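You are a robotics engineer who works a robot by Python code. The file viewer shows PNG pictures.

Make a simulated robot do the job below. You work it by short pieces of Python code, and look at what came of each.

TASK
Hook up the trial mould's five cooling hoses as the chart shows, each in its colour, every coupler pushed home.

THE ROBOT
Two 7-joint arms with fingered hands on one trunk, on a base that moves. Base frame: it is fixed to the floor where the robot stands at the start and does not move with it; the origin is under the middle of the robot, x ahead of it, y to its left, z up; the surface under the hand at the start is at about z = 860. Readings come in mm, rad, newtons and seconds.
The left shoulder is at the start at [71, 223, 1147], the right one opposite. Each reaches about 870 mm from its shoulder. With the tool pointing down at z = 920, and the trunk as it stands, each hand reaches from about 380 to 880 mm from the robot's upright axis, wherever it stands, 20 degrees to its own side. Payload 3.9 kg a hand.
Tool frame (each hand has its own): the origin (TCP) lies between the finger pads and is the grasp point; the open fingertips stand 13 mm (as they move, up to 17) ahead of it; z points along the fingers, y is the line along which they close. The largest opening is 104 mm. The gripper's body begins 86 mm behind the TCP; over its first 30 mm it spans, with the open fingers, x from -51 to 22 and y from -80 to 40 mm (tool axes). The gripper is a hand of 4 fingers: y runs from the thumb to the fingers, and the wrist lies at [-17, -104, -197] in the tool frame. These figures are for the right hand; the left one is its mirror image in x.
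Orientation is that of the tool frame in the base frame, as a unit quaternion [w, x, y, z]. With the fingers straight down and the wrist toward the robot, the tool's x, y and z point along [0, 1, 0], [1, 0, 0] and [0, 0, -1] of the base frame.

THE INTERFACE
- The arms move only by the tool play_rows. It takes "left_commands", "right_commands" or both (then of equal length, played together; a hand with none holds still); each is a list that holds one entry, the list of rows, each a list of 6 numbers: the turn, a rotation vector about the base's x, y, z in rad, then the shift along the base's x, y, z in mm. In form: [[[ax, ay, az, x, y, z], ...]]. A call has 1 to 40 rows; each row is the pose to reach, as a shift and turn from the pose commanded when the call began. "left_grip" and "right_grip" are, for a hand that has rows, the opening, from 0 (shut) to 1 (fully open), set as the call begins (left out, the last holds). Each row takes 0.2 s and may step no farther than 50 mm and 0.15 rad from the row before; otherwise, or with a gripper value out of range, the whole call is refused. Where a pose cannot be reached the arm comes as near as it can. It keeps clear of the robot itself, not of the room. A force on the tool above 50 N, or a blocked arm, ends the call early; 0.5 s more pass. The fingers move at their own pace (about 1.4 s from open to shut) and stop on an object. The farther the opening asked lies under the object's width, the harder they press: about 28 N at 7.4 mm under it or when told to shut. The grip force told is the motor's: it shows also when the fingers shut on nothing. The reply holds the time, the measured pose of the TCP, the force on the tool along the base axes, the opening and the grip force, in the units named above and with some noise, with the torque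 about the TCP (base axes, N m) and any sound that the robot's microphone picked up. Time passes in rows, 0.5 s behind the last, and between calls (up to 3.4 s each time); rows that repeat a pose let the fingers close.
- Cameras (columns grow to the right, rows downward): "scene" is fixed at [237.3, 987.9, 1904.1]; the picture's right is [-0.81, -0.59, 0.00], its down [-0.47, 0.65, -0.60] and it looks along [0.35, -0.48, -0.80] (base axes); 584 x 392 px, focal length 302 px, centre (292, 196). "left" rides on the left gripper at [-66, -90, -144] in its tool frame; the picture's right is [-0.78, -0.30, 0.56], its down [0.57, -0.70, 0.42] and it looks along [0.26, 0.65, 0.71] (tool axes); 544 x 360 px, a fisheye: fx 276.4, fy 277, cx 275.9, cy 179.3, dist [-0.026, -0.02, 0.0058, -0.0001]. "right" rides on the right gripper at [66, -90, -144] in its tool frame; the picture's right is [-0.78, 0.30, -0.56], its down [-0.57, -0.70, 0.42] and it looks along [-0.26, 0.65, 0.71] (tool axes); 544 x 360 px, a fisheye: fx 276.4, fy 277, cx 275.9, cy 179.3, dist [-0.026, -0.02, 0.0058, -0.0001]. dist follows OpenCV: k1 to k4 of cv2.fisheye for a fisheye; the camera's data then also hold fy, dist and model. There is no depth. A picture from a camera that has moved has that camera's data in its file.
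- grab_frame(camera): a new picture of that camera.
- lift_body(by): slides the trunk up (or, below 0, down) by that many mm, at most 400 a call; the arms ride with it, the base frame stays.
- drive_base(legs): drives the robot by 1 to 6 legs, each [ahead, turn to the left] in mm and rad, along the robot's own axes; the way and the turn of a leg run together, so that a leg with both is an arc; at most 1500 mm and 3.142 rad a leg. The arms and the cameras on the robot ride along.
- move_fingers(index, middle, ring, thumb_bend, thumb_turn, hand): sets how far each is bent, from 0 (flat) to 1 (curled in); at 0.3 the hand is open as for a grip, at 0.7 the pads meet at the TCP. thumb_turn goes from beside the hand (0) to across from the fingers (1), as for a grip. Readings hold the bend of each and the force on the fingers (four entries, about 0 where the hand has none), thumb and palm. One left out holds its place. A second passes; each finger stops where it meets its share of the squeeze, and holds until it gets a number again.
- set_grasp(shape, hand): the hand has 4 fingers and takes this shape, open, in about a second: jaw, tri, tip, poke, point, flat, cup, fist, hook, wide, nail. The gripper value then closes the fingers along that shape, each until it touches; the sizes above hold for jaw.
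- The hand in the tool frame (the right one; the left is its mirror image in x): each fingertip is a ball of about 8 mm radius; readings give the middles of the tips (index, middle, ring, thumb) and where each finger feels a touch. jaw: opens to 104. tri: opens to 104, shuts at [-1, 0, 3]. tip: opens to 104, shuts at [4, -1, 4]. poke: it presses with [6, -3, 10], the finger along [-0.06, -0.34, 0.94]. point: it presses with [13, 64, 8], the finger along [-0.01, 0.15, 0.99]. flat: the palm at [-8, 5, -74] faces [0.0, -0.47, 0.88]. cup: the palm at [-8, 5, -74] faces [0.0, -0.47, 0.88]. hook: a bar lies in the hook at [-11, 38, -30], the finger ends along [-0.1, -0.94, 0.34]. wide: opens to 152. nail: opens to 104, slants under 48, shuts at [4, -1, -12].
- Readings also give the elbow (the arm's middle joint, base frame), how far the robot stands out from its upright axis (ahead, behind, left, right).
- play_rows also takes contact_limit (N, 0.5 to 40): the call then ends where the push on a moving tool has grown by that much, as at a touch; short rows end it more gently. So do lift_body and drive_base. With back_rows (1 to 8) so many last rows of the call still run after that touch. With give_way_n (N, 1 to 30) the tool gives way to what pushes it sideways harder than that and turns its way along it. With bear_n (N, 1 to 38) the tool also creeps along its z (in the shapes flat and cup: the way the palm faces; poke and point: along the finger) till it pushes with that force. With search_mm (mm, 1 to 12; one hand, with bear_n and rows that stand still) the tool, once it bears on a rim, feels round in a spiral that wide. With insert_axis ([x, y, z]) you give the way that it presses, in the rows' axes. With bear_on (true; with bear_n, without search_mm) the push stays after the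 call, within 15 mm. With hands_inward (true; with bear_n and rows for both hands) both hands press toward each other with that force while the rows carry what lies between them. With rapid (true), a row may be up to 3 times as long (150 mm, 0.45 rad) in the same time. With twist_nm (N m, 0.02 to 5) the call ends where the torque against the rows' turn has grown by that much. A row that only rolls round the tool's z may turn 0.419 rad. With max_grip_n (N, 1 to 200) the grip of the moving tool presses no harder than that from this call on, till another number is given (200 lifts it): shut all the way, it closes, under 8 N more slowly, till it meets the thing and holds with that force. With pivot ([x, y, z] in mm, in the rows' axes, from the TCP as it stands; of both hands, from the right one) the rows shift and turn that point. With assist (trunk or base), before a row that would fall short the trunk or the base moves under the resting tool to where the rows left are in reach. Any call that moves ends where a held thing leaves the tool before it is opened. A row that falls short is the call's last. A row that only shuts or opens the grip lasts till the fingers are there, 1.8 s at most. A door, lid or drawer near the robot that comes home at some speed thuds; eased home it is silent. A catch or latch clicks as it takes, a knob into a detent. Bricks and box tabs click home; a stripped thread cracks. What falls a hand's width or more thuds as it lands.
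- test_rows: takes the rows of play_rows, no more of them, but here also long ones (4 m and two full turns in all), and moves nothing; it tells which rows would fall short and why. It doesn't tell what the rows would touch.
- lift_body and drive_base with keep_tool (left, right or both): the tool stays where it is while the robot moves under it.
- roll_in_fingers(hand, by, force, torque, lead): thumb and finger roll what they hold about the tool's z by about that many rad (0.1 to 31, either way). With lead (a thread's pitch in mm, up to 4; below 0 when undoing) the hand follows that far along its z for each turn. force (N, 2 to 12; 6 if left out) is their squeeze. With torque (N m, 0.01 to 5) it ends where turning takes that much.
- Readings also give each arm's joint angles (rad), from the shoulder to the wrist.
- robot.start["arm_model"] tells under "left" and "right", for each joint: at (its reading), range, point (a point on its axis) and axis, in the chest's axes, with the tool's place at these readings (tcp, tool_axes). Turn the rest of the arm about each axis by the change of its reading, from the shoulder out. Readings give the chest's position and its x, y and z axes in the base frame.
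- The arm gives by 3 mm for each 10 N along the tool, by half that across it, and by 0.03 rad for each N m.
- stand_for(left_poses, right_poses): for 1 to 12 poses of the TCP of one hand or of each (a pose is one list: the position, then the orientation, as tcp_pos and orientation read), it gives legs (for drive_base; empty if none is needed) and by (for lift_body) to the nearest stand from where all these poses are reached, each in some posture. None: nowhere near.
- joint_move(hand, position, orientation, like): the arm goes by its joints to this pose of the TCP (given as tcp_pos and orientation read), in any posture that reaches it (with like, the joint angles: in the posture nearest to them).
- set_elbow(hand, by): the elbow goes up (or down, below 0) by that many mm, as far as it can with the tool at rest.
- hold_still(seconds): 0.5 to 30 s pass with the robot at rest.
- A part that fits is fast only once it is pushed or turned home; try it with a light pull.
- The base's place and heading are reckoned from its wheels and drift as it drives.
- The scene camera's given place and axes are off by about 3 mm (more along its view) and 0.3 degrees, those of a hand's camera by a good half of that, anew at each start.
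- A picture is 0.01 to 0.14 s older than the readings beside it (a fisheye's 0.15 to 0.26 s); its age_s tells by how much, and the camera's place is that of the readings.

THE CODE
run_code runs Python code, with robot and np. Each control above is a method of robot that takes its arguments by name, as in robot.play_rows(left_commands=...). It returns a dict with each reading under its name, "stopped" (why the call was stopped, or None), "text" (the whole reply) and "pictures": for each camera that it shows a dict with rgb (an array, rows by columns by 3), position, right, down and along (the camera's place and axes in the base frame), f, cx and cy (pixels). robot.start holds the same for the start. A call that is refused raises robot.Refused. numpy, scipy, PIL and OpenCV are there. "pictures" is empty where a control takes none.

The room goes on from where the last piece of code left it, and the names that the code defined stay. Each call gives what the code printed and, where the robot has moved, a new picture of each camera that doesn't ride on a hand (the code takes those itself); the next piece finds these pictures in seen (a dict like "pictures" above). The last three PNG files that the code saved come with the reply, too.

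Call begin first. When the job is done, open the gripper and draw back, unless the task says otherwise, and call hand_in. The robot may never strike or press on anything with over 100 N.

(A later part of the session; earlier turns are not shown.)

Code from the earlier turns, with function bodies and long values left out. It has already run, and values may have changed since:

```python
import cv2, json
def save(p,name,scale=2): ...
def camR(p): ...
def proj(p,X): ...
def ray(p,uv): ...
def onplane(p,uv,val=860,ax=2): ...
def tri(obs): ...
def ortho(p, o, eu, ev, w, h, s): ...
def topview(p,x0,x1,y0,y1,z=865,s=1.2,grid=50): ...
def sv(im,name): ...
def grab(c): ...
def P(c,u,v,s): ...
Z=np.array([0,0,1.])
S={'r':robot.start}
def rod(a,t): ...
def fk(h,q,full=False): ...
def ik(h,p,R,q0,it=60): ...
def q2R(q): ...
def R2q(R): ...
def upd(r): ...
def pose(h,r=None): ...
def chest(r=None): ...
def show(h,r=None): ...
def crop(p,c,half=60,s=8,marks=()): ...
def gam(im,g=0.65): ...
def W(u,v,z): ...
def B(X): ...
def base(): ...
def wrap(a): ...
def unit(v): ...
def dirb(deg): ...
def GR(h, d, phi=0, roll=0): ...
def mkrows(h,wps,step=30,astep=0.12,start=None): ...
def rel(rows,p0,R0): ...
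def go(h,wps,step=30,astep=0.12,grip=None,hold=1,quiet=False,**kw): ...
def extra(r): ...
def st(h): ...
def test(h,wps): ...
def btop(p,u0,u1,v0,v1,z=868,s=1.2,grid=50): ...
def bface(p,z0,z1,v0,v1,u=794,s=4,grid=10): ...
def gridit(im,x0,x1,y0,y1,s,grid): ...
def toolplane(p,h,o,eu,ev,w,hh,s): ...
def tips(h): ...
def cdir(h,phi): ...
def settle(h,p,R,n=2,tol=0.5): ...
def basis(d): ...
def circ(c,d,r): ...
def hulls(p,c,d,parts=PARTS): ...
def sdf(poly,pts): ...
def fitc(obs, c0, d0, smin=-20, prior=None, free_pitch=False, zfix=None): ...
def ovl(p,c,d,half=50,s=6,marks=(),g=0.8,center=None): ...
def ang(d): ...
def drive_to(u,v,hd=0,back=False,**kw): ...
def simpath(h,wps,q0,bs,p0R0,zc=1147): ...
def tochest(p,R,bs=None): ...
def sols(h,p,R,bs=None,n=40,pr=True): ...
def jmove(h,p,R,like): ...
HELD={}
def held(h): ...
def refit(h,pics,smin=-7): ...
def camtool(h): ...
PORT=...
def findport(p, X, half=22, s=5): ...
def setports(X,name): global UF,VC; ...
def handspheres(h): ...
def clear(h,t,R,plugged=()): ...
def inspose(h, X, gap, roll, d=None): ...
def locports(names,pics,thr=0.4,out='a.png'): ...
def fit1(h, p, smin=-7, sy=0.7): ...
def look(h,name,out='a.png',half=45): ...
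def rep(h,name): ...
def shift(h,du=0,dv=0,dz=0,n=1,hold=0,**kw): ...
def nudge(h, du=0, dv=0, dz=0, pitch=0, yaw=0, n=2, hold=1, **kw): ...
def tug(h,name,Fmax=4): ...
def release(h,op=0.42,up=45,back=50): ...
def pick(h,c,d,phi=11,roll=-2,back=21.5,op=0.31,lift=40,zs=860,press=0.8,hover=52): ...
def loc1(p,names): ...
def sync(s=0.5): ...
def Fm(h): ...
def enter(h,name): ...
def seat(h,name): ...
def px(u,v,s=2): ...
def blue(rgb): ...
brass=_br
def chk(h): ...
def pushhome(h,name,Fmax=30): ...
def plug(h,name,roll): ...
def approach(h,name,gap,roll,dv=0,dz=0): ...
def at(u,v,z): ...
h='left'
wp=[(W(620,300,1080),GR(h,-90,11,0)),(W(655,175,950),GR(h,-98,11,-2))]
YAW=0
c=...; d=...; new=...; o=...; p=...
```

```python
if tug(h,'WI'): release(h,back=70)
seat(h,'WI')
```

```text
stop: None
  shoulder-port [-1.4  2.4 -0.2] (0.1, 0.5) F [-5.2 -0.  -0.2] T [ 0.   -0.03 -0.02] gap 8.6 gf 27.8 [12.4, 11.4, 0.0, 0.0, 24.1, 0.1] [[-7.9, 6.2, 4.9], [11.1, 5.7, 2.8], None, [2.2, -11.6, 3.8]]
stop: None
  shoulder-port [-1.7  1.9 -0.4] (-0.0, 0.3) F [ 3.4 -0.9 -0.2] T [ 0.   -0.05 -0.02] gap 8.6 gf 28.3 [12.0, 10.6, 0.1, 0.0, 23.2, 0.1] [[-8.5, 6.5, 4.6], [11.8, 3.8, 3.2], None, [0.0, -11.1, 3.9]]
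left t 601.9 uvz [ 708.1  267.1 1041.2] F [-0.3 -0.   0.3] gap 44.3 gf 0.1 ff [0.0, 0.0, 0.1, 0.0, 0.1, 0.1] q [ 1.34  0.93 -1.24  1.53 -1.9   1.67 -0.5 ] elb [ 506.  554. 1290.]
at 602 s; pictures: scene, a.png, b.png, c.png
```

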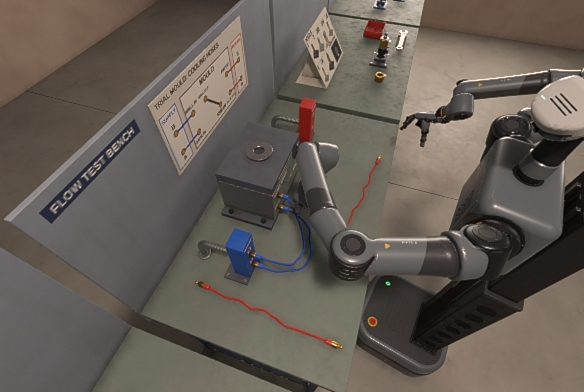

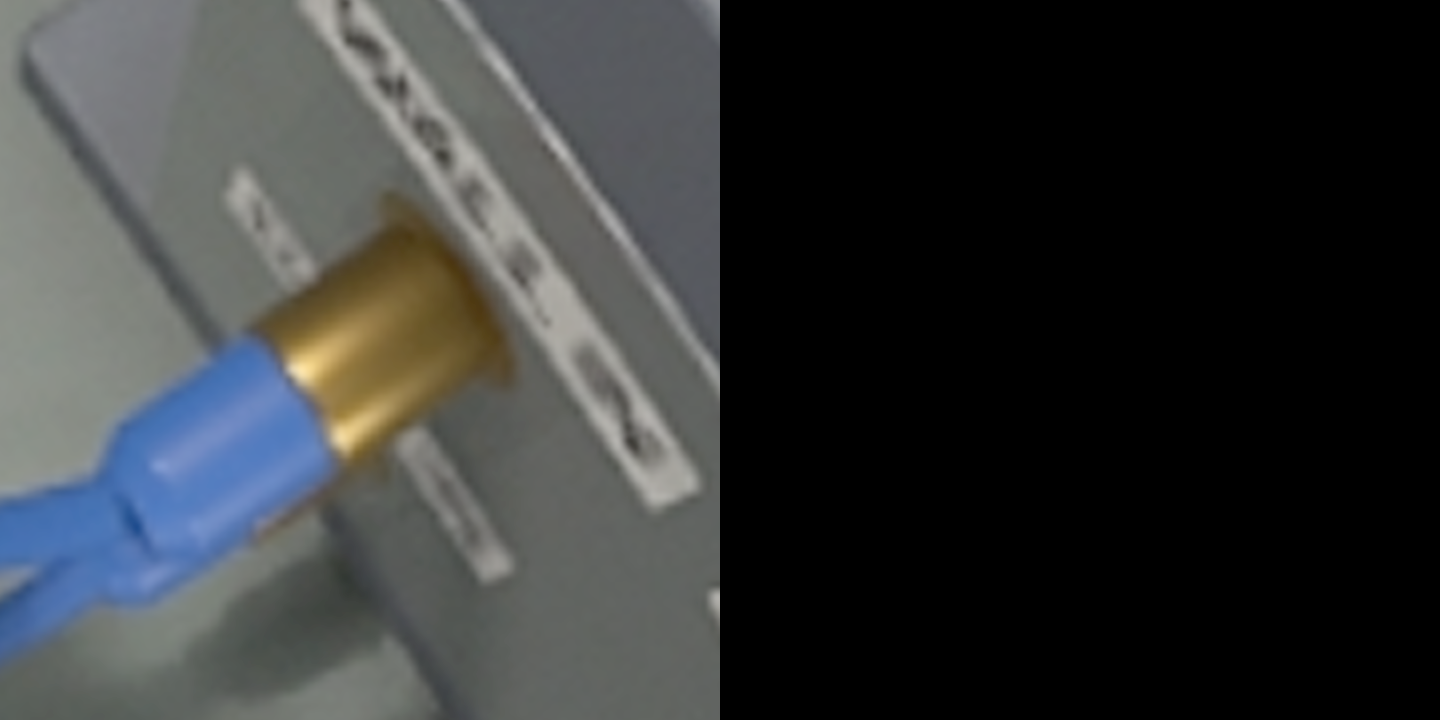

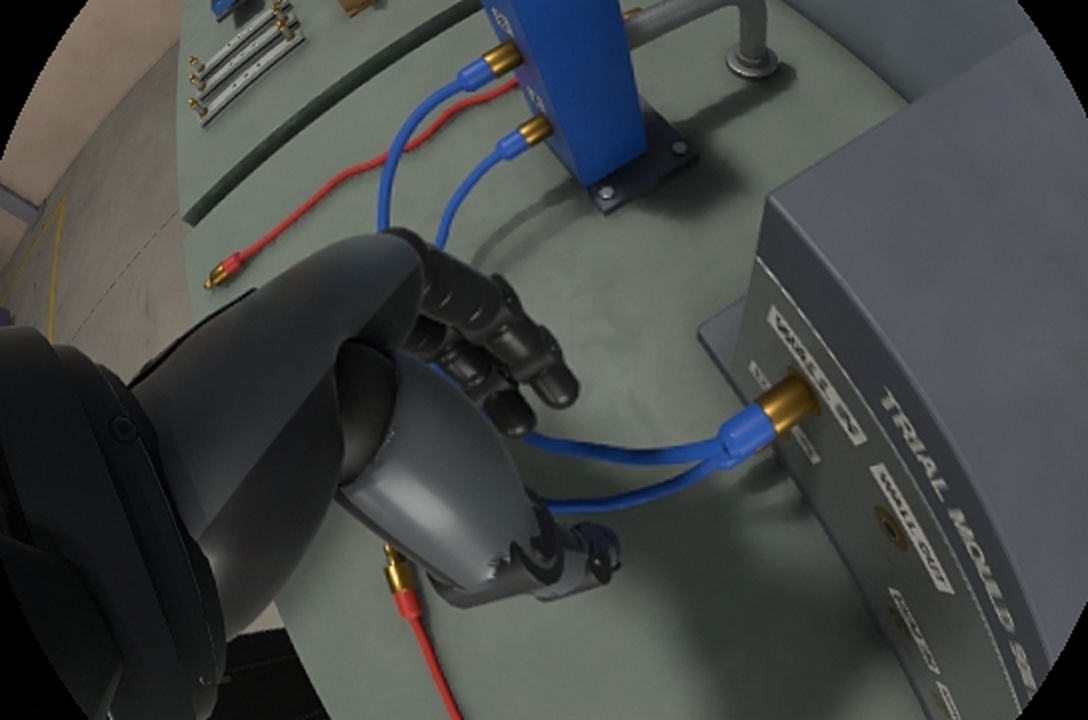

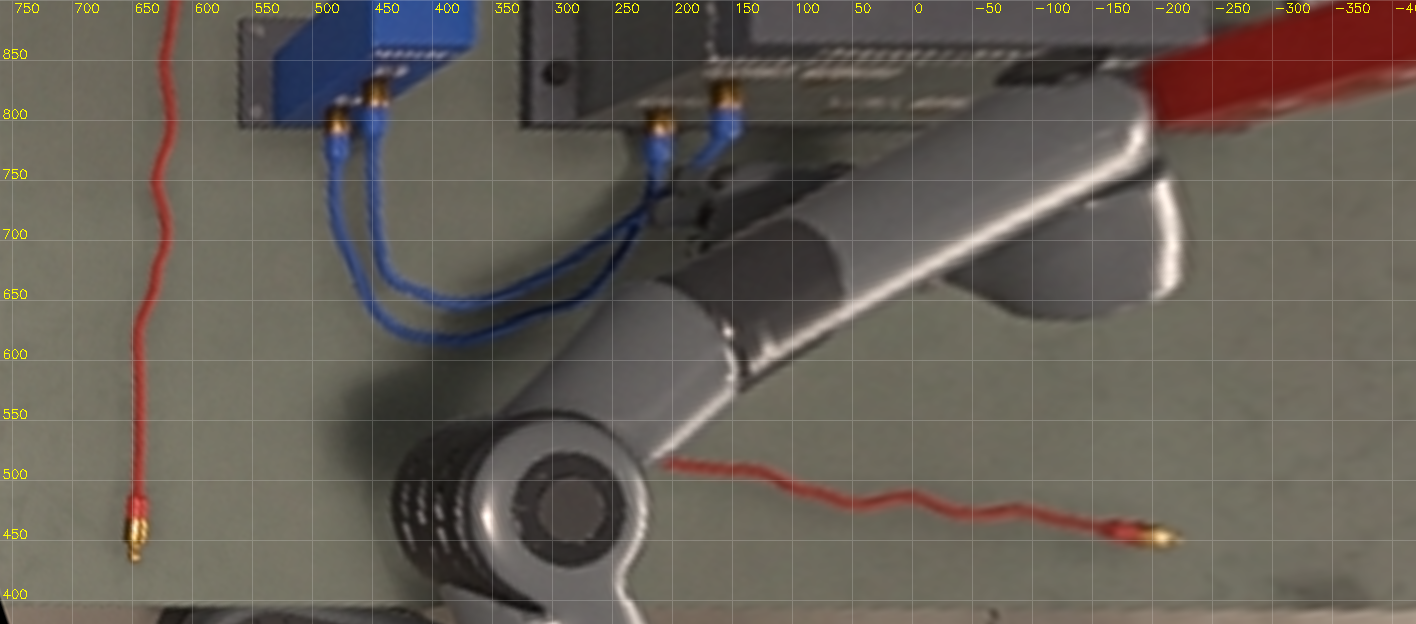

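```python
r=go('left',[(W(600,330,1120),GR('left',-45,11,5)),(W(520,330,1100),GR('left',-75,11,0))],step=25)
r=drive_to(-130,250,0,back=True); st('left'); st('right')
ub,vb=B([*base()[:2],0])[:2]
r=go('left',[(W(ub+420,vb+90,1000),GR('left',-85,11,0))]); sync()
pl=grab('left'); sv(gam(btop(pl,250,700,100,600,10,2,50),0.6),'a.png'); save(pl,'b.png')
simpath('left',[(W(400,300,100),GR('left',-90,2,0)),(W(410,290,14),GR('left',-90,2,0))],S['r']['left_joint angles'],(ub,vb,0),(pose('left')[0]-700*Z,pose('left')[1]),570); print(S['r']['trunk travel left (down, up)'],S['r']['chest position'],S['r']['stands out'])
```

```text
left t 606.4 uvz [ 524.8  329.8 1100.8] F [ 0.2 -0.3 -0.3] gap 44.3 gf 0.1 ff [0.0, 0.1, 0.1, 0.0, 0.0, 0.0] q [ 2.7   1.3  -2.57  2.51 -1.9   0.92 -1.  ] elb [ 350.  601. 1516.]
base [-123.8  250.5    0. ] -0.4 None
left t 609.0 uvz [ 275.2  407.  1100.9] F [-0.3 -0.4 -0.7] gap 44.3 gf 0.0 ff [0.1, 0.1, 0.0, 0.0, 0.1, 0.0] q [ 2.71  1.3  -2.57  2.51 -1.89  0.92 -1.02] elb [  50.  644. 1519.]
right t 609.0 uvz [ 220.5 -129.2 1049.5] F [ 0.9 -0.6 -0.1] gap 102.6 gf 0.0 ff [0.0, 0.1, 0.0, 0.0, 0.1, 0.0] q [ 1.34  2.56 -1.72  2.51 -1.96  0.65 -2.  ] elb [-199. -186. 1392.]
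left t 610.6 uvz [ 295.2  339.8 1001.1] F [0.2 1.1 0.1] gap 44.3 gf 0.0 ff [0.0, 0.1, 0.0, 0.0, 0.0, 0.1] q [ 2.17  1.01 -2.26  2.37 -2.35  0.82 -0.85] elb [ 170.  593. 1464.]
[400. 300. 100.] err 0.0 margin 0.29 [ 1.33  0.67 -1.84  1.61 -2.56  0.89 -1.34]
[410. 290.  14.] err 0.0 margin 0.23 [ 1.21  0.45 -1.91  1.28 -2.63  0.76 -1.27]
[-727.0, 213.0] [-194.7, 202.6, 1273.2] [485.0, 235.0, 419.0, 509.0]
at 611 s; pictures: scene, a.png, b.png
```

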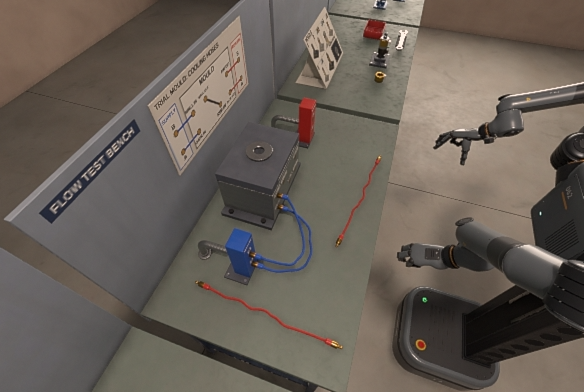

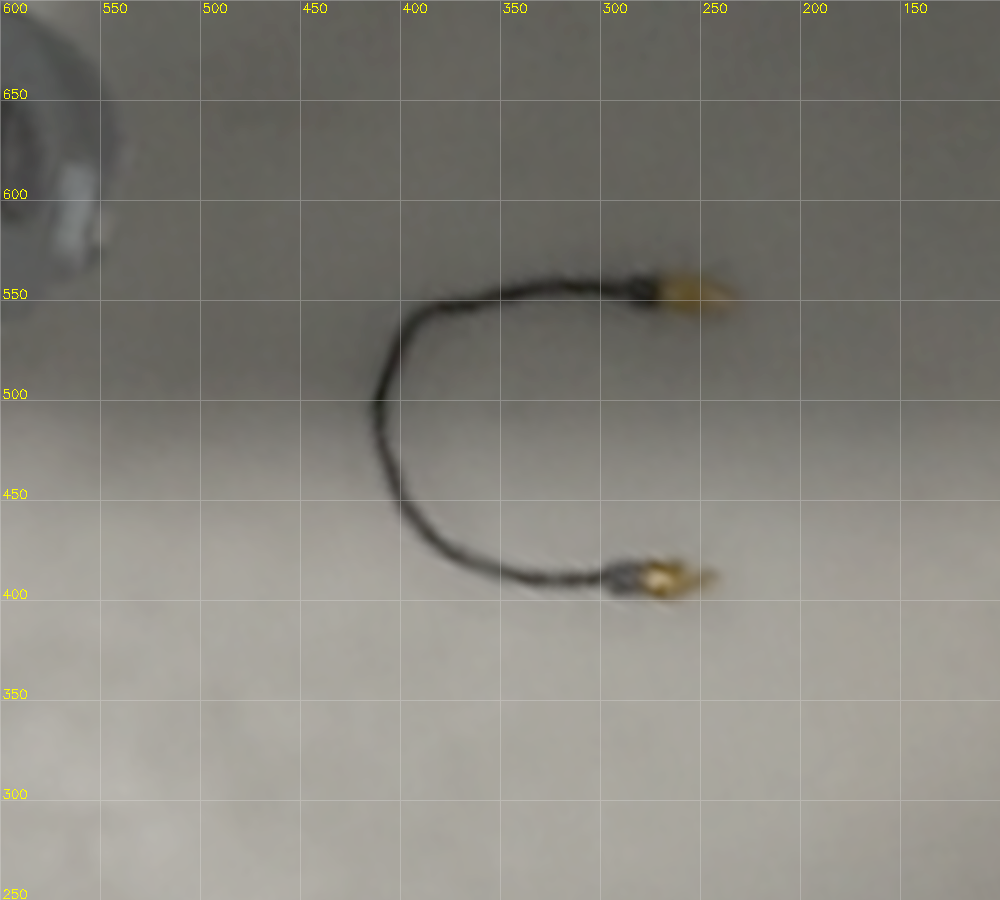

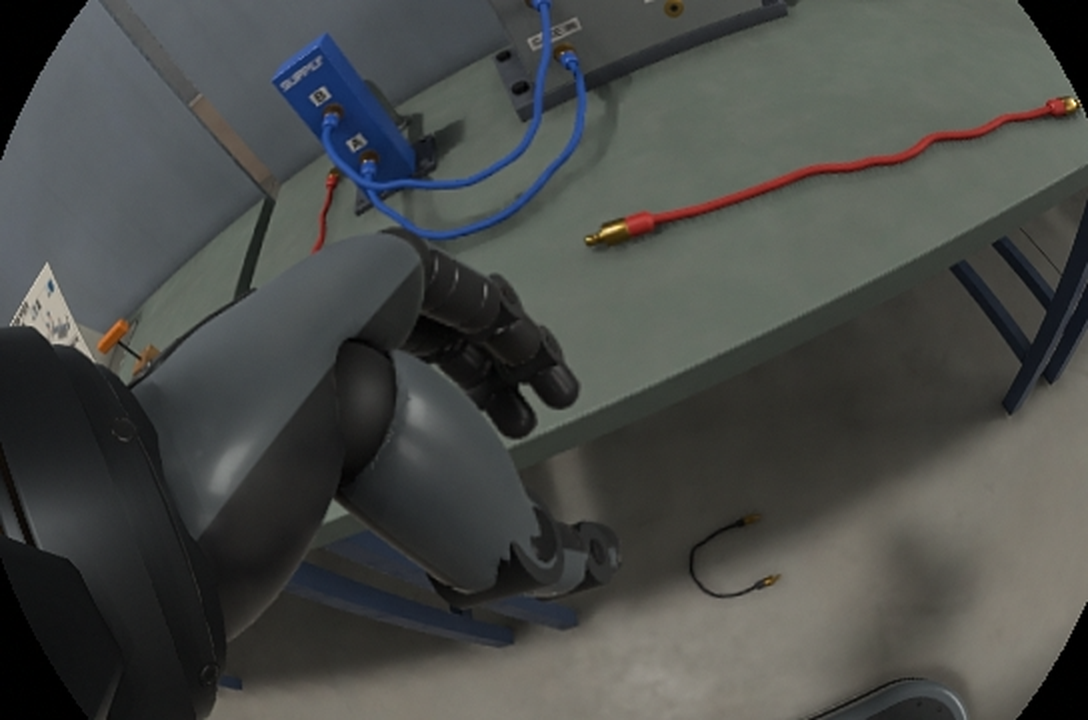

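```python
h='left'
r=upd(robot.lift_body(by=-350,contact_limit=8)); extra(r); st('left')
if not r['stopped']: r=upd(robot.lift_body(by=-340)); extra(r); st('left'); st('right')
wp=[(W(400,300,150),GR(h,-90,3,0)),(W(408,286,80),GR(h,-90,3,0))]
if 'every row' in test(h,wp+[(W(411,278,10),None)])['text']:
    r=go(h,wp,step=20,grip=0.31,hold=2); sync()
    p=grab(h); c,d,e=fitc([p],W(411,257,10),dirb(-90),-14,zfix=10.5); print(B(c),ang(d),e); sv(ovl(p,c,d,50,6),'a.png'); save(p,'b.png')
```

```text
left t 633.4 uvz [296.4 339.9 652.1] F [ 0.3 -0.5  0.3] gap 44.3 gf 0.1 ff [0.0, 0.1, 0.0, 0.1, 0.1, 0.0] q [ 2.16  1.   -2.26  2.37 -2.35  0.83 -0.84] elb [ 171.  592. 1117.]
left t 638.1 uvz [295.7 339.8 311.5] F [-0.1 -0.4  0.5] gap 44.3 gf 0.0 ff [0.0, 0.0, 0.1, 0.0, 0.1, 0.1] q [ 2.17  1.   -2.26  2.37 -2.35  0.82 -0.84] elb [170. 591. 776.]
right t 638.1 uvz [ 218.3 -128.7  361.9] F [ 0.2 -0.2  0. ] gap 102.6 gf 0.1 ff [0.0, 0.0, 0.1, 0.1, 0.1, 0.0] q [ 1.34  2.56 -1.72  2.51 -1.96  0.65 -2.  ] elb [-195. -185.  700.]
every row is in reach
left fingertips at the last pose, as now bent (base frame): [[340.0, 388.0, 7.0], [334.0, 407.0, 5.0], [293.0, 417.0, 62.0], [280.0, 379.0, 7.0]]
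left t 641.7 uvz [409.6 286.   79.1] F [-0.2  0.1 -0.1] gap 32.1 gf 0.0 ff [0.0, 0.0, 0.0, 0.0, 0.1, 0.0] q [ 1.54  0.36 -2.22  1.43 -2.46  0.7  -0.97] elb [256. 470. 580.]
[407.603 257.611  10.5  ] (-91.2, 0.0) 0.08957371832036981
at 642 s; pictures: scene, a.png, b.png
```

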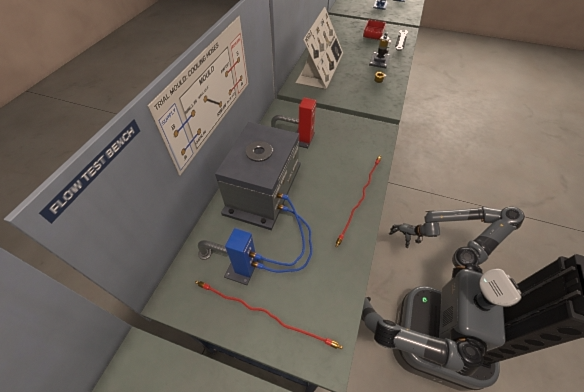

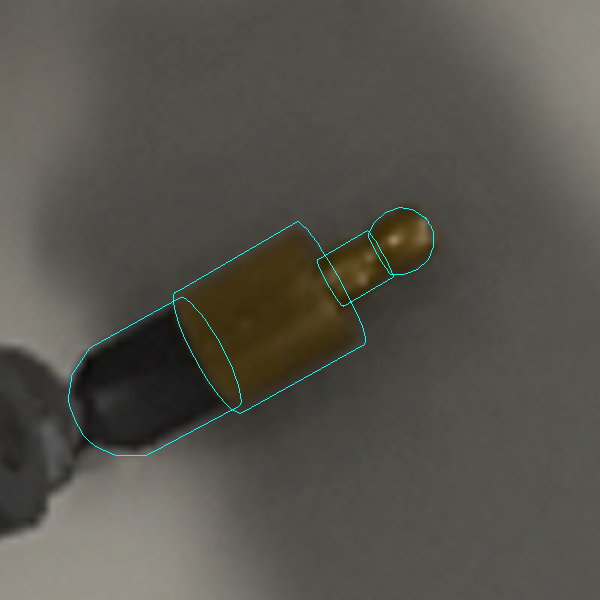

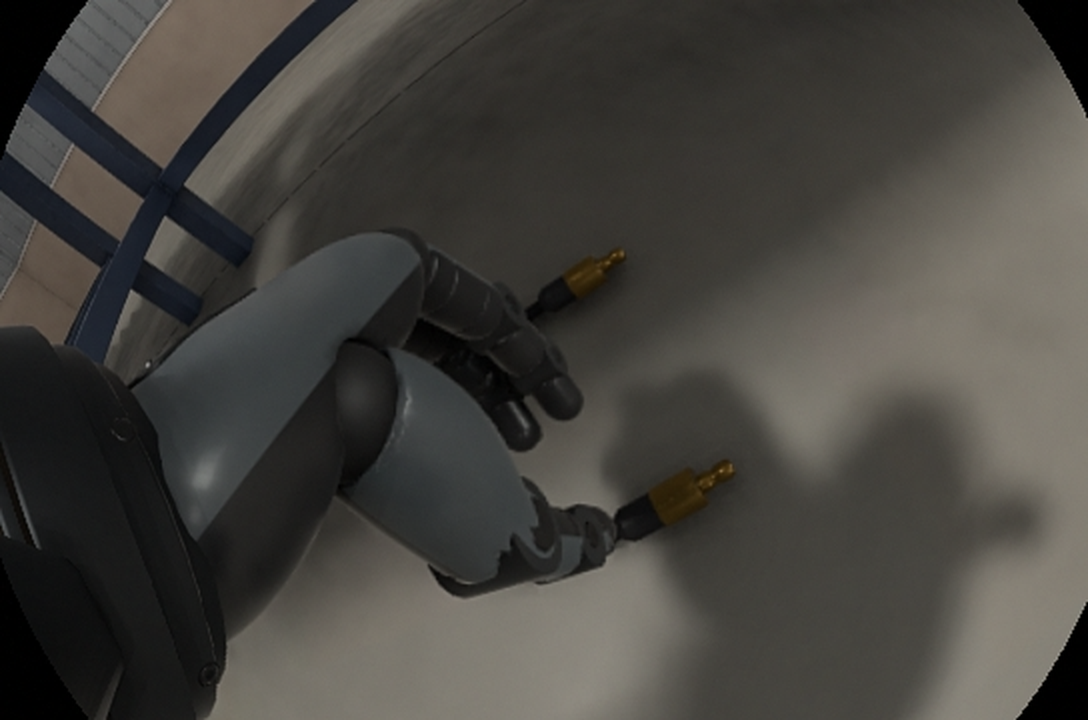

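```python
pick(h,c,d,phi=0,roll=-1.3,back=19,zs=0,press=1.3)
```

```text
fit [407.877 257.476  10.5  ] (-90.7, 0.0) 0.088
!! stopped in row 7 (left hand): the force on the tool changed by as much as was asked; the commanded pose now lies on the row's line, as far along as the tool got err 4.4 0.3 left rows 0
  >> stopped in row 7 (left hand): the force on the tool changed by as much as was asked; the commanded pose now lies on the row's line, as far along as the tool got
[[432.8, 267.3, 10.5], [433.5, 286.5, 11.1], [384.4, 277.2, 10.7]] [1.2 0.1 4.2]
left t 650.8 uvz [409.3 276.9  13.9] F [-1.4 -0.   3.2] gap 10.4 gf 28.4 ff [13.9, 13.0, 0.0, 0.0, 27.8, 0.0] q [ 1.36  0.22 -2.2   1.18 -2.5   0.7  -1.04] elb [245. 447. 511.]
[[-7.5, 7.0, 3.3], [11.5, 6.5, 4.9], None, [1.8, -12.9, 2.8]]
held (array([-19.036,  -2.728,   3.293]), array([-1.   ,  0.019, -0.002])) 0.1
left t 652.3 uvz [410.3 276.4  53. ] F [-0.6 -0.2 -0.7] gap 8.4 gf 27.9 ff [13.9, 13.7, 0.0, 0.1, 27.9, 0.0] q [ 1.47  0.3  -2.19  1.33 -2.47  0.74 -1.04] elb [255. 456. 548.]
[[-8.2, 6.4, 3.3], [11.5, 5.5, 4.2], None, [0.9, -10.3, 3.5]]
held (array([-17.016,  -1.896,   2.276]), array([-1.   ,  0.008,  0.012])) 0.107 world [408.149 259.428  50.615] (-90.4, -0.9)
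at 652 s; pictures: scene, a.png
```

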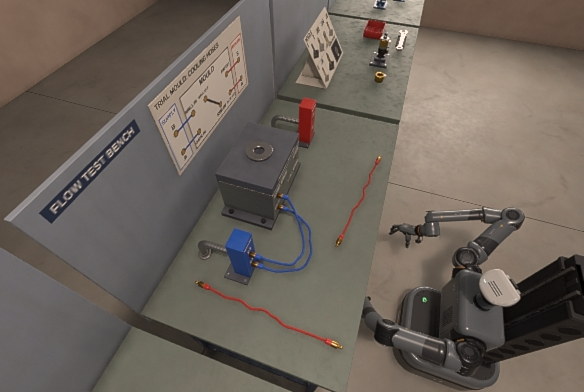

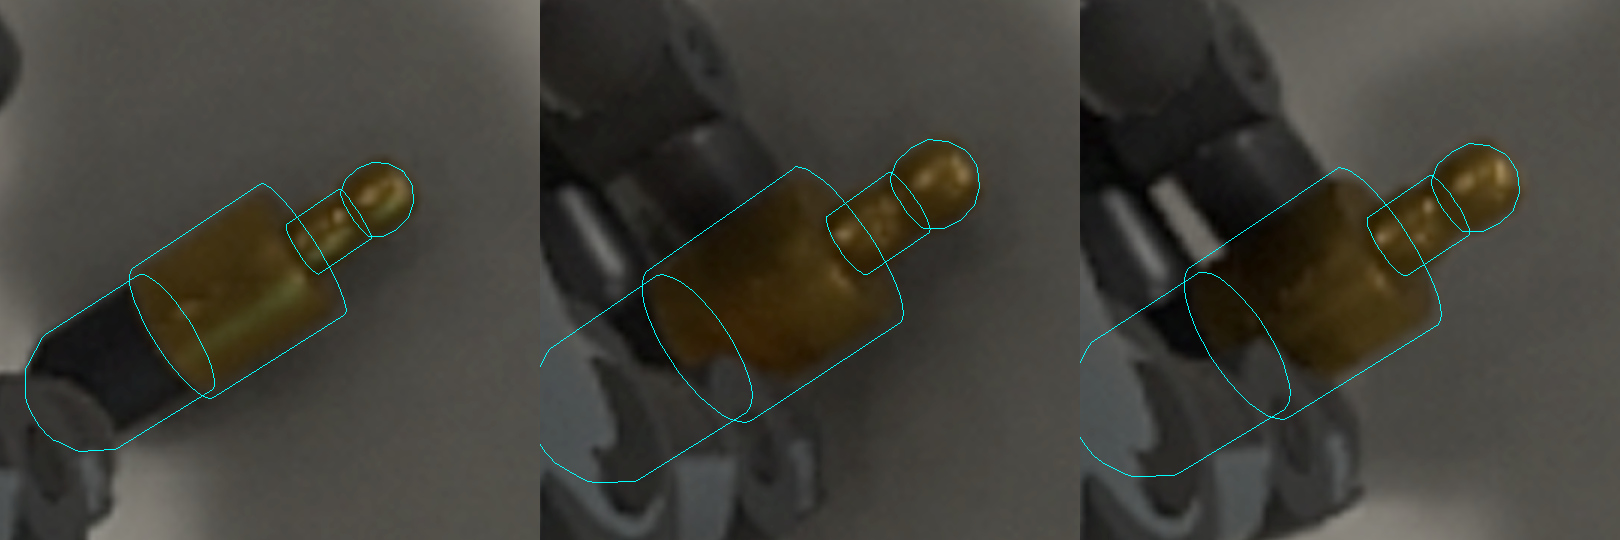

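```python
def raw(h,half=42,s=5):
    p=grab(h); cen=(300,228) if h=='left' else (252,228); return gam(crop(p,cen,half,s),0.7),p
def shiftpx(p0,p1,h):
    c=(305,226) if h=='left' else (247,226); f=lambda p: brass(p['rgb'])[c[1]-35:c[1]+35,c[0]-40:c[0]+40]
    a,b=f(p0),f(p1); yy,xx=np.mgrid[:70,:80]; m=lambda a: np.array([(a*xx).sum(),(a*yy).sum()])/a.sum()
    return (m(b)-m(a)).round(2)
i0,q0=raw(h); ims=[i0]
wp=[(W(380,280,130),GR(h,-88,20,0)),(W(310,240,230),GR(h,-80,55,0))]
simpath(h,wp,S['r']['left_joint angles'],(ub,vb,0),pose(h),S['r']['chest position'][2])
if 'every row' in test(h,wp)['text']:
    r=go(h,wp,step=10,astep=0.06,hold=2); i,q=raw(h); ims.append(i); print(r.get('left_touch'),shiftpx(q0,q,h))
    r=upd(robot.lift_body(by=220,contact_limit=8)); extra(r); st(h); i,q=raw(h); ims.append(i); print(r.get('left_touch'),shiftpx(q0,q,h))
    sync(20); st(h); i,q=raw(h); ims.append(i); print(S['r'].get('left_touch'),shiftpx(q0,q,h))
sv(np.hstack(ims),'a.png'); save(grab('right'),'b.png')
```

```text
[380. 280. 130.] err 0.0 margin 0.1 [ 1.19  0.83 -1.71  1.77 -2.76  0.74 -1.13]
[310. 240. 230.] err 6.7 margin 0.03 [-0.12  0.65 -0.52  2.08 -2.67  0.52 -1.95]
every row is in reach
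left fingertips at the last pose, as now bent (base frame): [[238.0, 320.0, 234.0], [232.0, 329.0, 219.0], [187.0, 381.0, 242.0], [209.0, 312.0, 228.0]]
left t 657.2 uvz [308.3 241.  229. ] F [-0.  -0.2 -0.1] gap 8.2 gf 27.7 ff [14.4, 13.3, 0.0, 0.1, 27.8, 0.1] q [ 0.03  0.82 -0.66  2.13 -2.88  0.52 -1.54] elb [-21. 672. 375.]
[[-8.2, 7.2, 4.0], [10.6, 6.2, 3.9], None, [0.8, -10.3, 2.3]] [ 0.16 -0.66]
left t 671.5 uvz [308.8 240.3 449.6] F [ 0.6  0.  -0.5] gap 7.9 gf 27.8 ff [14.7, 12.0, 0.0, 0.0, 26.3, 0.1] q [ 0.03  0.81 -0.65  2.13 -2.86  0.52 -1.56] elb [-22. 670. 589.]
[[-7.6, 5.8, 4.6], [11.3, 5.3, 3.6], None, [1.4, -12.9, 4.1]] [0.75 0.44]
left t 691.7 uvz [308.8 240.3 449.6] F [ 0.   0.  -0.9] gap 7.9 gf 27.8 ff [15.0, 11.9, 0.0, 0.0, 26.5, 0.0] q [ 0.03  0.81 -0.65  2.13 -2.86  0.52 -1.56] elb [-22. 672. 591.]
[[-8.0, 6.0, 4.0], [11.2, 5.1, 3.3], None, [-0.2, -12.8, 3.7]] [0.89 0.56]
at 692 s; pictures: scene, a.png, b.png
```

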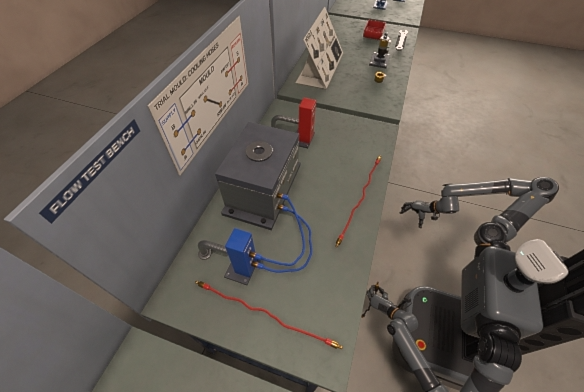

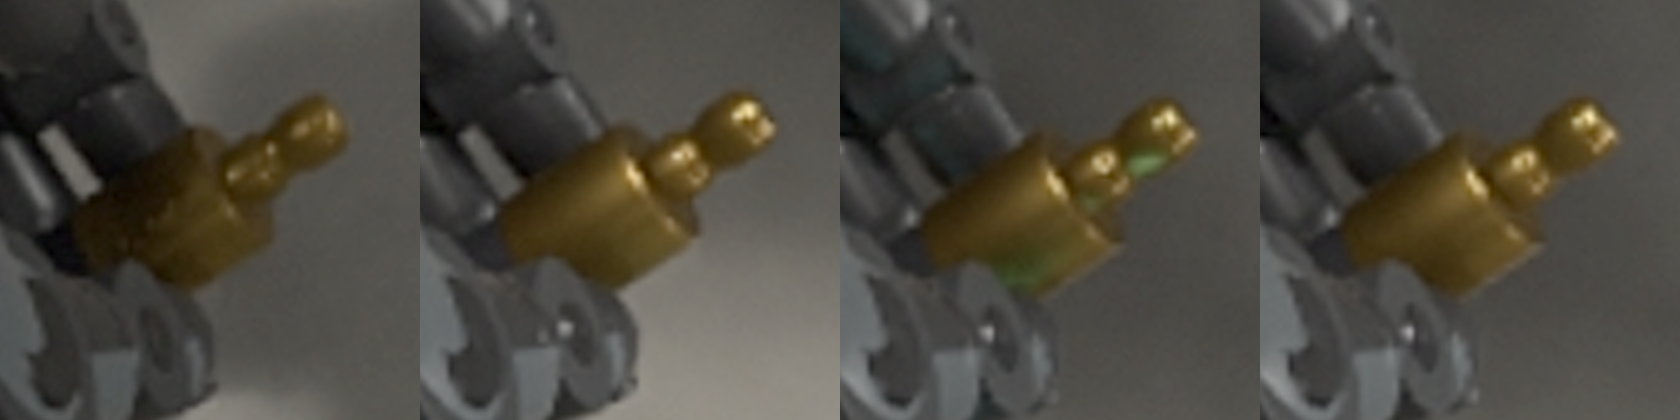

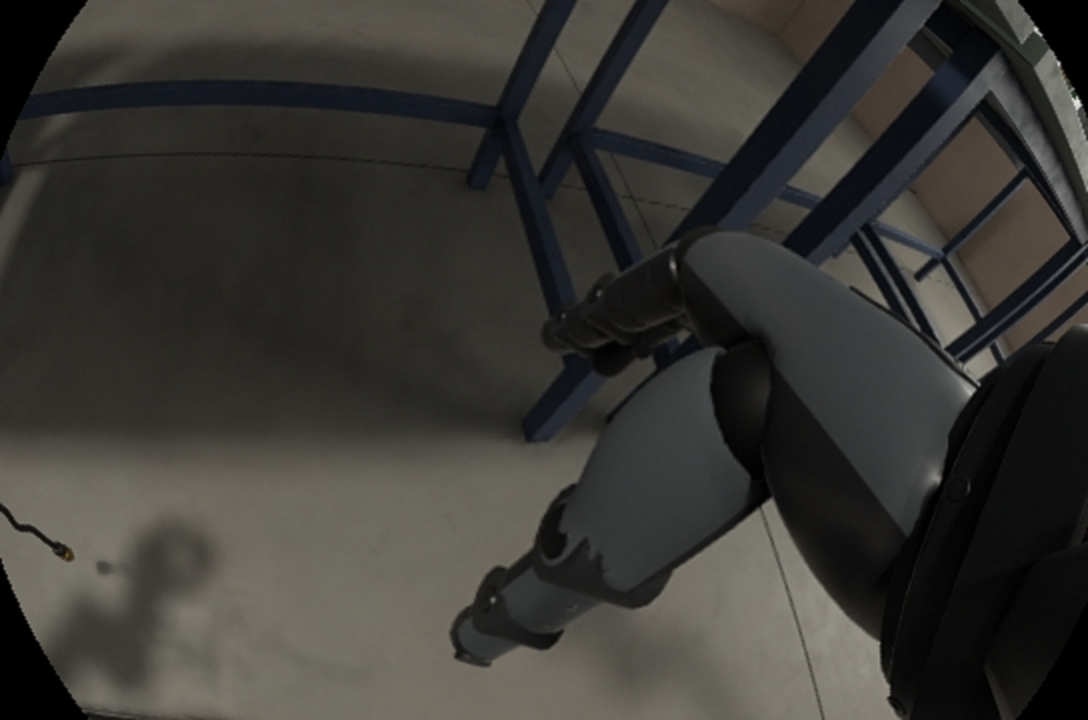

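```python
print(S['r']['stands out'],ub+S['r']['stands out'][0]); ims=[]
if ub+S['r']['stands out'][0]<385:
    for dz in [330,320]:
        r=upd(robot.lift_body(by=dz)); extra(r); st(h); i,q=raw(h); ims.append(i); print(r.get('left_touch'),shiftpx(q0,q,h))
        if r['stopped']: break
    sv(np.hstack(ims),'a.png')
    wp=[(W(330,240,1250),GR(h,-60,55,0)),(W(380,200,1345),GR(h,-40,55,0))]
    simpath(h,wp,S['r']['left_joint angles'],(ub,vb,0),pose(h),S['r']['chest position'][2]); test(h,wp); st('right')
```

```text
[481.0, 235.0, 499.0, 509.0] 357.17653096174706
left t 700.3 uvz [308.5 240.1 778.1] F [-0.8  0.4 -1.1] gap 7.8 gf 28.3 ff [14.9, 11.5, 0.1, 0.0, 25.9, 0.1] q [ 0.03  0.82 -0.65  2.13 -2.87  0.52 -1.55] elb [-22. 673. 918.]
[[-8.4, 6.1, 4.1], [11.0, 5.0, 3.5], None, [-0.4, -12.0, 3.7]] [0.66 0.48]
left t 704.9 uvz [ 309.5  239.6 1099.1] F [0.2 0.8 0.2] gap 7.8 gf 27.7 ff [14.9, 11.5, 0.1, 0.1, 25.7, 0.0] q [ 0.03  0.81 -0.65  2.13 -2.86  0.52 -1.56] elb [ -23.  669. 1236.]
[[-7.7, 6.2, 3.8], [10.4, 4.9, 3.6], None, [-0.5, -12.0, 3.5]] [1.04 0.85]
[ 330.  240. 1250.] err 58.6 margin 0.03 [ 0.29  0.74 -0.58  2.48 -2.83  1.3  -1.17]
[ 380.  200. 1345.] err 0.0 margin 0.1 [ 1.8   0.77 -1.46  2.16 -2.39  1.63 -0.11]
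left hand would fall short: row 2, 3 (row 2: the arm would meet the robot's body; short by 63.0 mm and 0.14 rad; another posture of the arm reaches the last pose; with assist the robot looks for a place from which the rows are in reach)
left fingertips at the last pose, as now bent (base frame): [[313.0, 312.0, 1350.0], [304.0, 315.0, 1334.0], [237.0, 328.0, 1358.0], [298.0, 288.0, 1343.0]]
right t 704.9 uvz [ 218.9 -129.  1229.4] F [-0.  -0.1  0.5] gap 102.6 gf 0.1 ff [0.1, 0.1, 0.0, 0.1, 0.0, 0.0] q [ 1.33  2.57 -1.71  2.51 -1.94  0.65 -2.01] elb [-199. -184. 1568.]
at 705 s; pictures: scene, a.png
```

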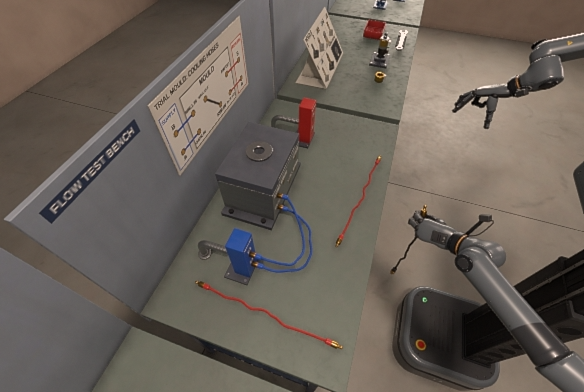

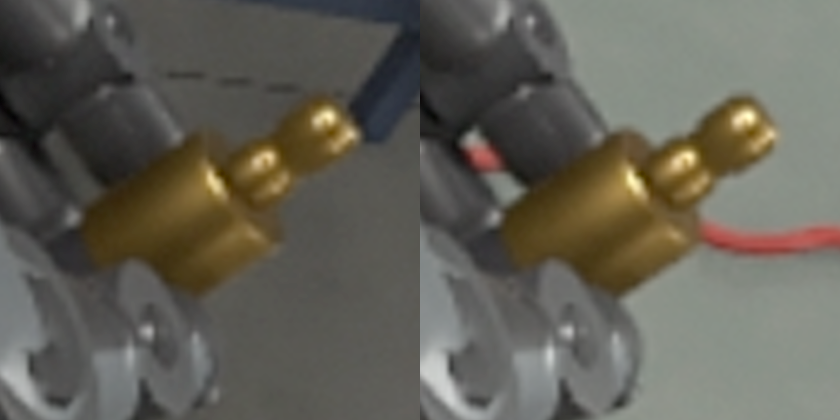

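```python
wr=[(W(400,-250,1330),GR('right',50,11,0))]
if 'every row' in test('right',wr)['text']: r=go('right',wr,grip=0.31)
for wp in [[(W(345,150,1170),GR(h,-55,55,0)),(W(365,110,1270),GR(h,-35,55,0)),(W(380,110,1345),GR(h,-25,55,0))],
           [(W(350,170,1130),GR(h,-40,50,0)),(W(365,150,1250),GR(h,-20,50,0)),(W(380,150,1345),GR(h,-15,50,0))]]:
    simpath(h,wp,S['r']['left_joint angles'],(ub,vb,0),pose(h),S['r']['chest position'][2]); x=test(h,wp)
    if 'every row' in x['text']: break
```

```text
every row is in reach
right fingertips at the last pose, as now bent (base frame): [[511.0, -129.0, 1330.0], [507.0, -152.0, 1326.0], [434.0, -153.0, 1379.0], [400.0, -96.0, 1331.0]]
right t 707.2 uvz [ 399.8 -248.7 1333.2] F [0.4 0.5 0.7] gap 31.3 gf 0.0 ff [0.0, 0.0, 0.0, 0.0, 0.0, 0.0] q [ 1.38  2.03 -1.46  1.72 -1.57  0.89 -2.3 ] elb [ -56. -239. 1554.]
[ 345.  150. 1170.] err 125.0 margin 0.03 [-0.96 -0.37 -0.69  2.15 -2.83  0.58 -2.67]
[ 365.  110. 1270.] err 381.0 margin 0.03 [-1.12 -0.37 -1.44  2.23 -2.83  0.03 -2.97]
[ 380.  110. 1345.] err 433.0 margin 0.03 [-1.12 -0.26 -1.62  2.26 -2.83 -0.17 -2.97]
left hand would fall short: row 1, 2, 3 (row 1: the arm would meet the robot's body; short by 71.0 mm and 0.244 rad; another posture of the arm reaches the last pose; with assist the robot looks for a place from which the rows are in reach)
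left fingertips at the last pose, as now bent (base frame): [[338.0, 227.0, 1349.0], [328.0, 228.0, 1332.0], [260.0, 223.0, 1356.0], [330.0, 200.0, 1342.0]]
[ 350.  170. 1130.] err 182.9 margin 0.03 [-1.12 -0.37 -0.83  2.   -2.83  0.19 -2.97]
[ 365.  150. 1250.] err 411.3 margin 0.03 [-1.12 -0.36 -1.47  2.14 -2.82 -0.34 -2.97]
[ 380.  150. 1345.] err 452.7 margin 0.03 [-1.12 -0.2  -1.65  2.27 -2.83 -0.37 -2.97]
left hand would fall short: row 1, 2, 3, 4 (row 1: the arm would meet the robot's body; short by 18.0 mm and 0.14 rad; another posture of the arm reaches the last pose; with assist the robot looks for a place from which the rows are in reach)
left fingertips at the last pose, as now bent (base frame): [[325.0, 267.0, 1348.0], [313.0, 266.0, 1333.0], [250.0, 249.0, 1362.0], [321.0, 239.0, 1342.0]]
at 708 s; pictures: scene
```

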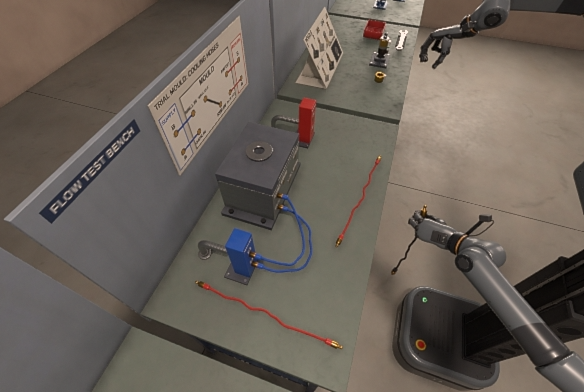

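```python
for wp in [[(W(460,240,1100),GR(h,-80,55,0)),(W(460,240,1345),GR(h,-80,55,0))],
           [(W(460,240,1100),GR(h,-80,45,0)),(W(460,240,1345),GR(h,-70,45,0)),(W(460,200,1345),GR(h,-40,45,0))],
           [(W(340,240,1130),GR(h,-85,40,0)),(W(370,240,1345),GR(h,-85,45,0))],
           [(W(370,240,1345),GR(h,-80,55,0))]]:
    simpath(h,wp,S['r']['left_joint angles'],(ub,vb,0),pose(h),S['r']['chest position'][2]); x=test(h,wp); print()
```

```text
[ 460.  240. 1100.] err 0.0 margin 0.27 [ 0.38  0.65 -0.66  1.59 -2.36  0.42 -2.02]
[ 460.  240. 1345.] err 0.0 margin 0.48 [ 0.87  1.02 -0.69  1.92 -2.14  0.78 -1.57]
every row is in reach
left fingertips at the last pose, as now bent (base frame): [[380.0, 364.0, 1349.0], [375.0, 373.0, 1332.0], [332.0, 426.0, 1356.0], [353.0, 356.0, 1342.0]]

[ 460.  240. 1100.] err 0.0 margin 0.21 [ 0.46  0.66 -0.68  1.66 -2.53  0.64 -1.88]
[ 460.  240. 1345.] err 0.0 margin 0.32 [ 1.19  1.06 -0.93  1.97 -2.25  1.04 -1.25]
[ 460.  200. 1345.] err 0.0 margin 0.52 [ 1.88  0.76 -1.55  1.84 -2.2   1.4  -0.39]
every row is in reach
left fingertips at the last pose, as now bent (base frame): [[391.0, 334.0, 1347.0], [378.0, 338.0, 1333.0], [317.0, 349.0, 1368.0], [375.0, 311.0, 1342.0]]

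[ 340.  240. 1130.] err 0.0 margin 0.17 [ 0.25  0.79 -0.62  2.12 -2.64  0.87 -1.83]
[ 370.  240. 1345.] err 0.0 margin 0.3 [ 0.89  1.14 -0.66  2.19 -2.09  0.98 -1.54]
every row is in reach
left fingertips at the last pose, as now bent (base frame): [[295.0, 336.0, 1347.0], [289.0, 347.0, 1333.0], [253.0, 399.0, 1368.0], [266.0, 330.0, 1342.0]]

[ 370.  240. 1345.] err 0.0 margin 0.22 [ 0.57  0.95 -0.41  2.26 -2.28  1.01 -1.52]
every row is in reach
left fingertips at the last pose, as now bent (base frame): [[294.0, 337.0, 1349.0], [289.0, 346.0, 1332.0], [246.0, 399.0, 1356.0], [267.0, 329.0, 1342.0]]
at 708 s; pictures: scene
```

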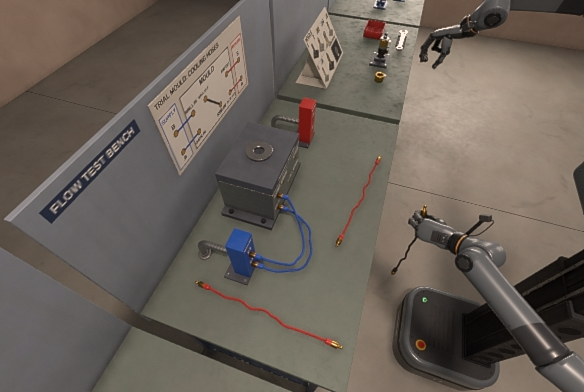

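```python
wp=[(W(335,240,1200),GR(h,-83,48,0)),(W(345,240,1320),GR(h,-83,48,0)),(W(375,240,1350),GR(h,-80,48,0)),(W(440,220,1350),GR(h,-70,48,0))]
ims=[]
if 'every row' in test(h,wp)['text']:
    r=go(h,wp,step=7,astep=0.04,hold=2); i,q=raw(h); ims.append(i); print(r.get('left_touch'),shiftpx(q0,q,h))
    if not r['stopped']:
        sync(3); r=drive_to(100,90,-8,contact_limit=10); sync(3); st(h); i,q=raw(h); ims.append(i); print(S['r'].get('left_touch'),shiftpx(q0,q,h))
    sv(np.hstack(ims),'a.png'); st('right')
```

```text
every row is in reach
left fingertips at the last pose, as now bent (base frame): [[368.0, 341.0, 1353.0], [359.0, 350.0, 1338.0], [310.0, 392.0, 1370.0], [342.0, 328.0, 1347.0]]
left t 718.6 uvz [ 439.5  220.2 1349.4] F [-0.  -0.1 -1.2] gap 7.8 gf 28.5 ff [14.8, 11.5, 0.0, 0.0, 25.7, 0.0] q [ 0.78  0.72 -0.48  2.05 -2.51  1.3  -1.48] elb [ 171.  623. 1324.]
[[-8.3, 5.5, 3.8], [11.4, 4.2, 4.4], None, [0.1, -11.8, 4.1]] [1.05 0.34]
base [102.7 101.3   0. ] -7.0 None
left t 740.0 uvz [ 662.5    4.  1349.6] F [ 0.1  0.  -0.7] gap 8.3 gf 28.2 ff [13.5, 12.7, 0.0, 0.0, 25.6, 0.0] q [ 0.78  0.72 -0.48  2.05 -2.51  1.3  -1.48] elb [ 441.  432. 1321.]
[[-8.1, 6.4, 4.6], [11.4, 4.9, 4.6], None, [0.5, -11.9, 4.5]] [0.91 0.79]
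right t 740.0 uvz [ 571.5 -458.  1332.8] F [ 0.2 -0.1  0.2] gap 31.3 gf 0.0 ff [0.0, 0.1, 0.0, 0.0, 0.0, 0.0] q [ 1.38  2.03 -1.46  1.73 -1.58  0.89 -2.29] elb [ 118. -401. 1558.]
at 740 s; pictures: scene, a.png
```

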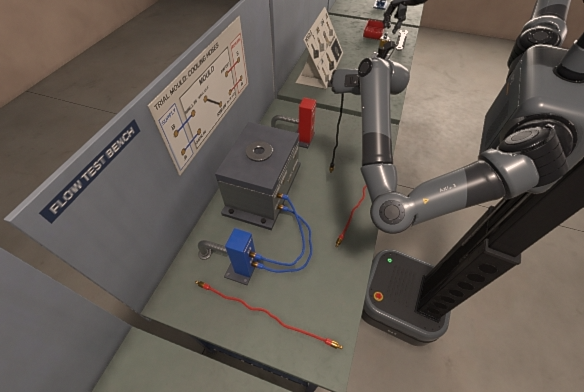

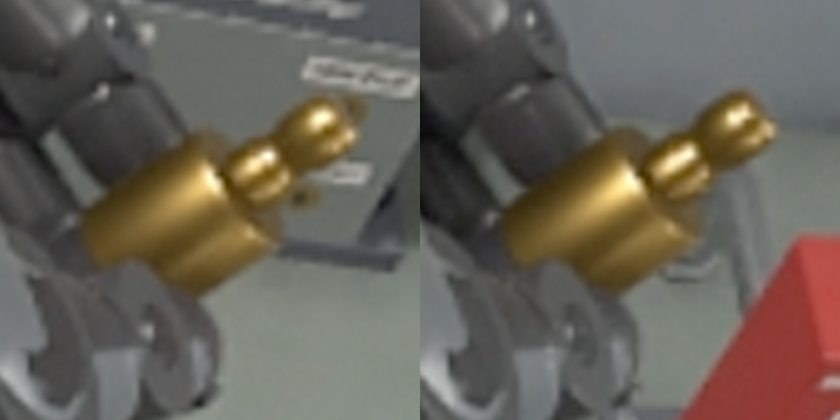

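```python
wp=[(W(630,130,1330),GR(h,-75,45,0)),(W(625,120,1275),GR(h,-75,45,0)),(W(620,50,1200),GR(h,-75,40,0))]
if 'every row' in test(h,wp)['text']:
    r=go(h,wp,step=8,astep=0.05,hold=2)
    r=upd(robot.lift_body(by=-170,keep_tool='both')); extra(r); st(h)
    wp=[(W(615,-30,1080),GR(h,-75,28,0)),(W(612,-100,970),GR(h,-78,14,0)),(W(610,-150,895),GR(h,-80,0,-1))]
    test(h,wp)
Ps=grab('scene'); sv(gam(crop(Ps,W(620,50,1000),80,6)),'a.png')
```

```text
every row is in reach
left fingertips at the last pose, as now bent (base frame): [[591.0, 232.0, 1203.0], [582.0, 243.0, 1190.0], [539.0, 285.0, 1229.0], [564.0, 222.0, 1197.0]]
left t 748.2 uvz [ 620.1   49.4 1199.7] F [ 0.  -0.  -0.8] gap 8.3 gf 28.1 ff [13.2, 13.3, 0.0, 0.1, 25.9, 0.0] q [ 0.44  0.79 -0.58  2.18 -2.74  1.19 -1.49] elb [ 363.  473. 1268.]
left t 751.3 uvz [ 620.9   49.9 1201.7] F [ 0.1 -0.3 -0.6] gap 8.4 gf 27.8 ff [13.9, 11.7, 0.0, 0.1, 25.1, 0.1] q [ 0.76  0.76 -0.35  2.2  -2.42  1.57 -1.54] elb [ 435.  447. 1160.]
every row is in reach
left fingertips at the last pose, as now bent (base frame): [[639.0, 36.0, 890.0], [629.0, 52.0, 890.0], [607.0, 62.0, 957.0], [610.0, 30.0, 890.0]]
at 751 s; pictures: scene, a.png
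```

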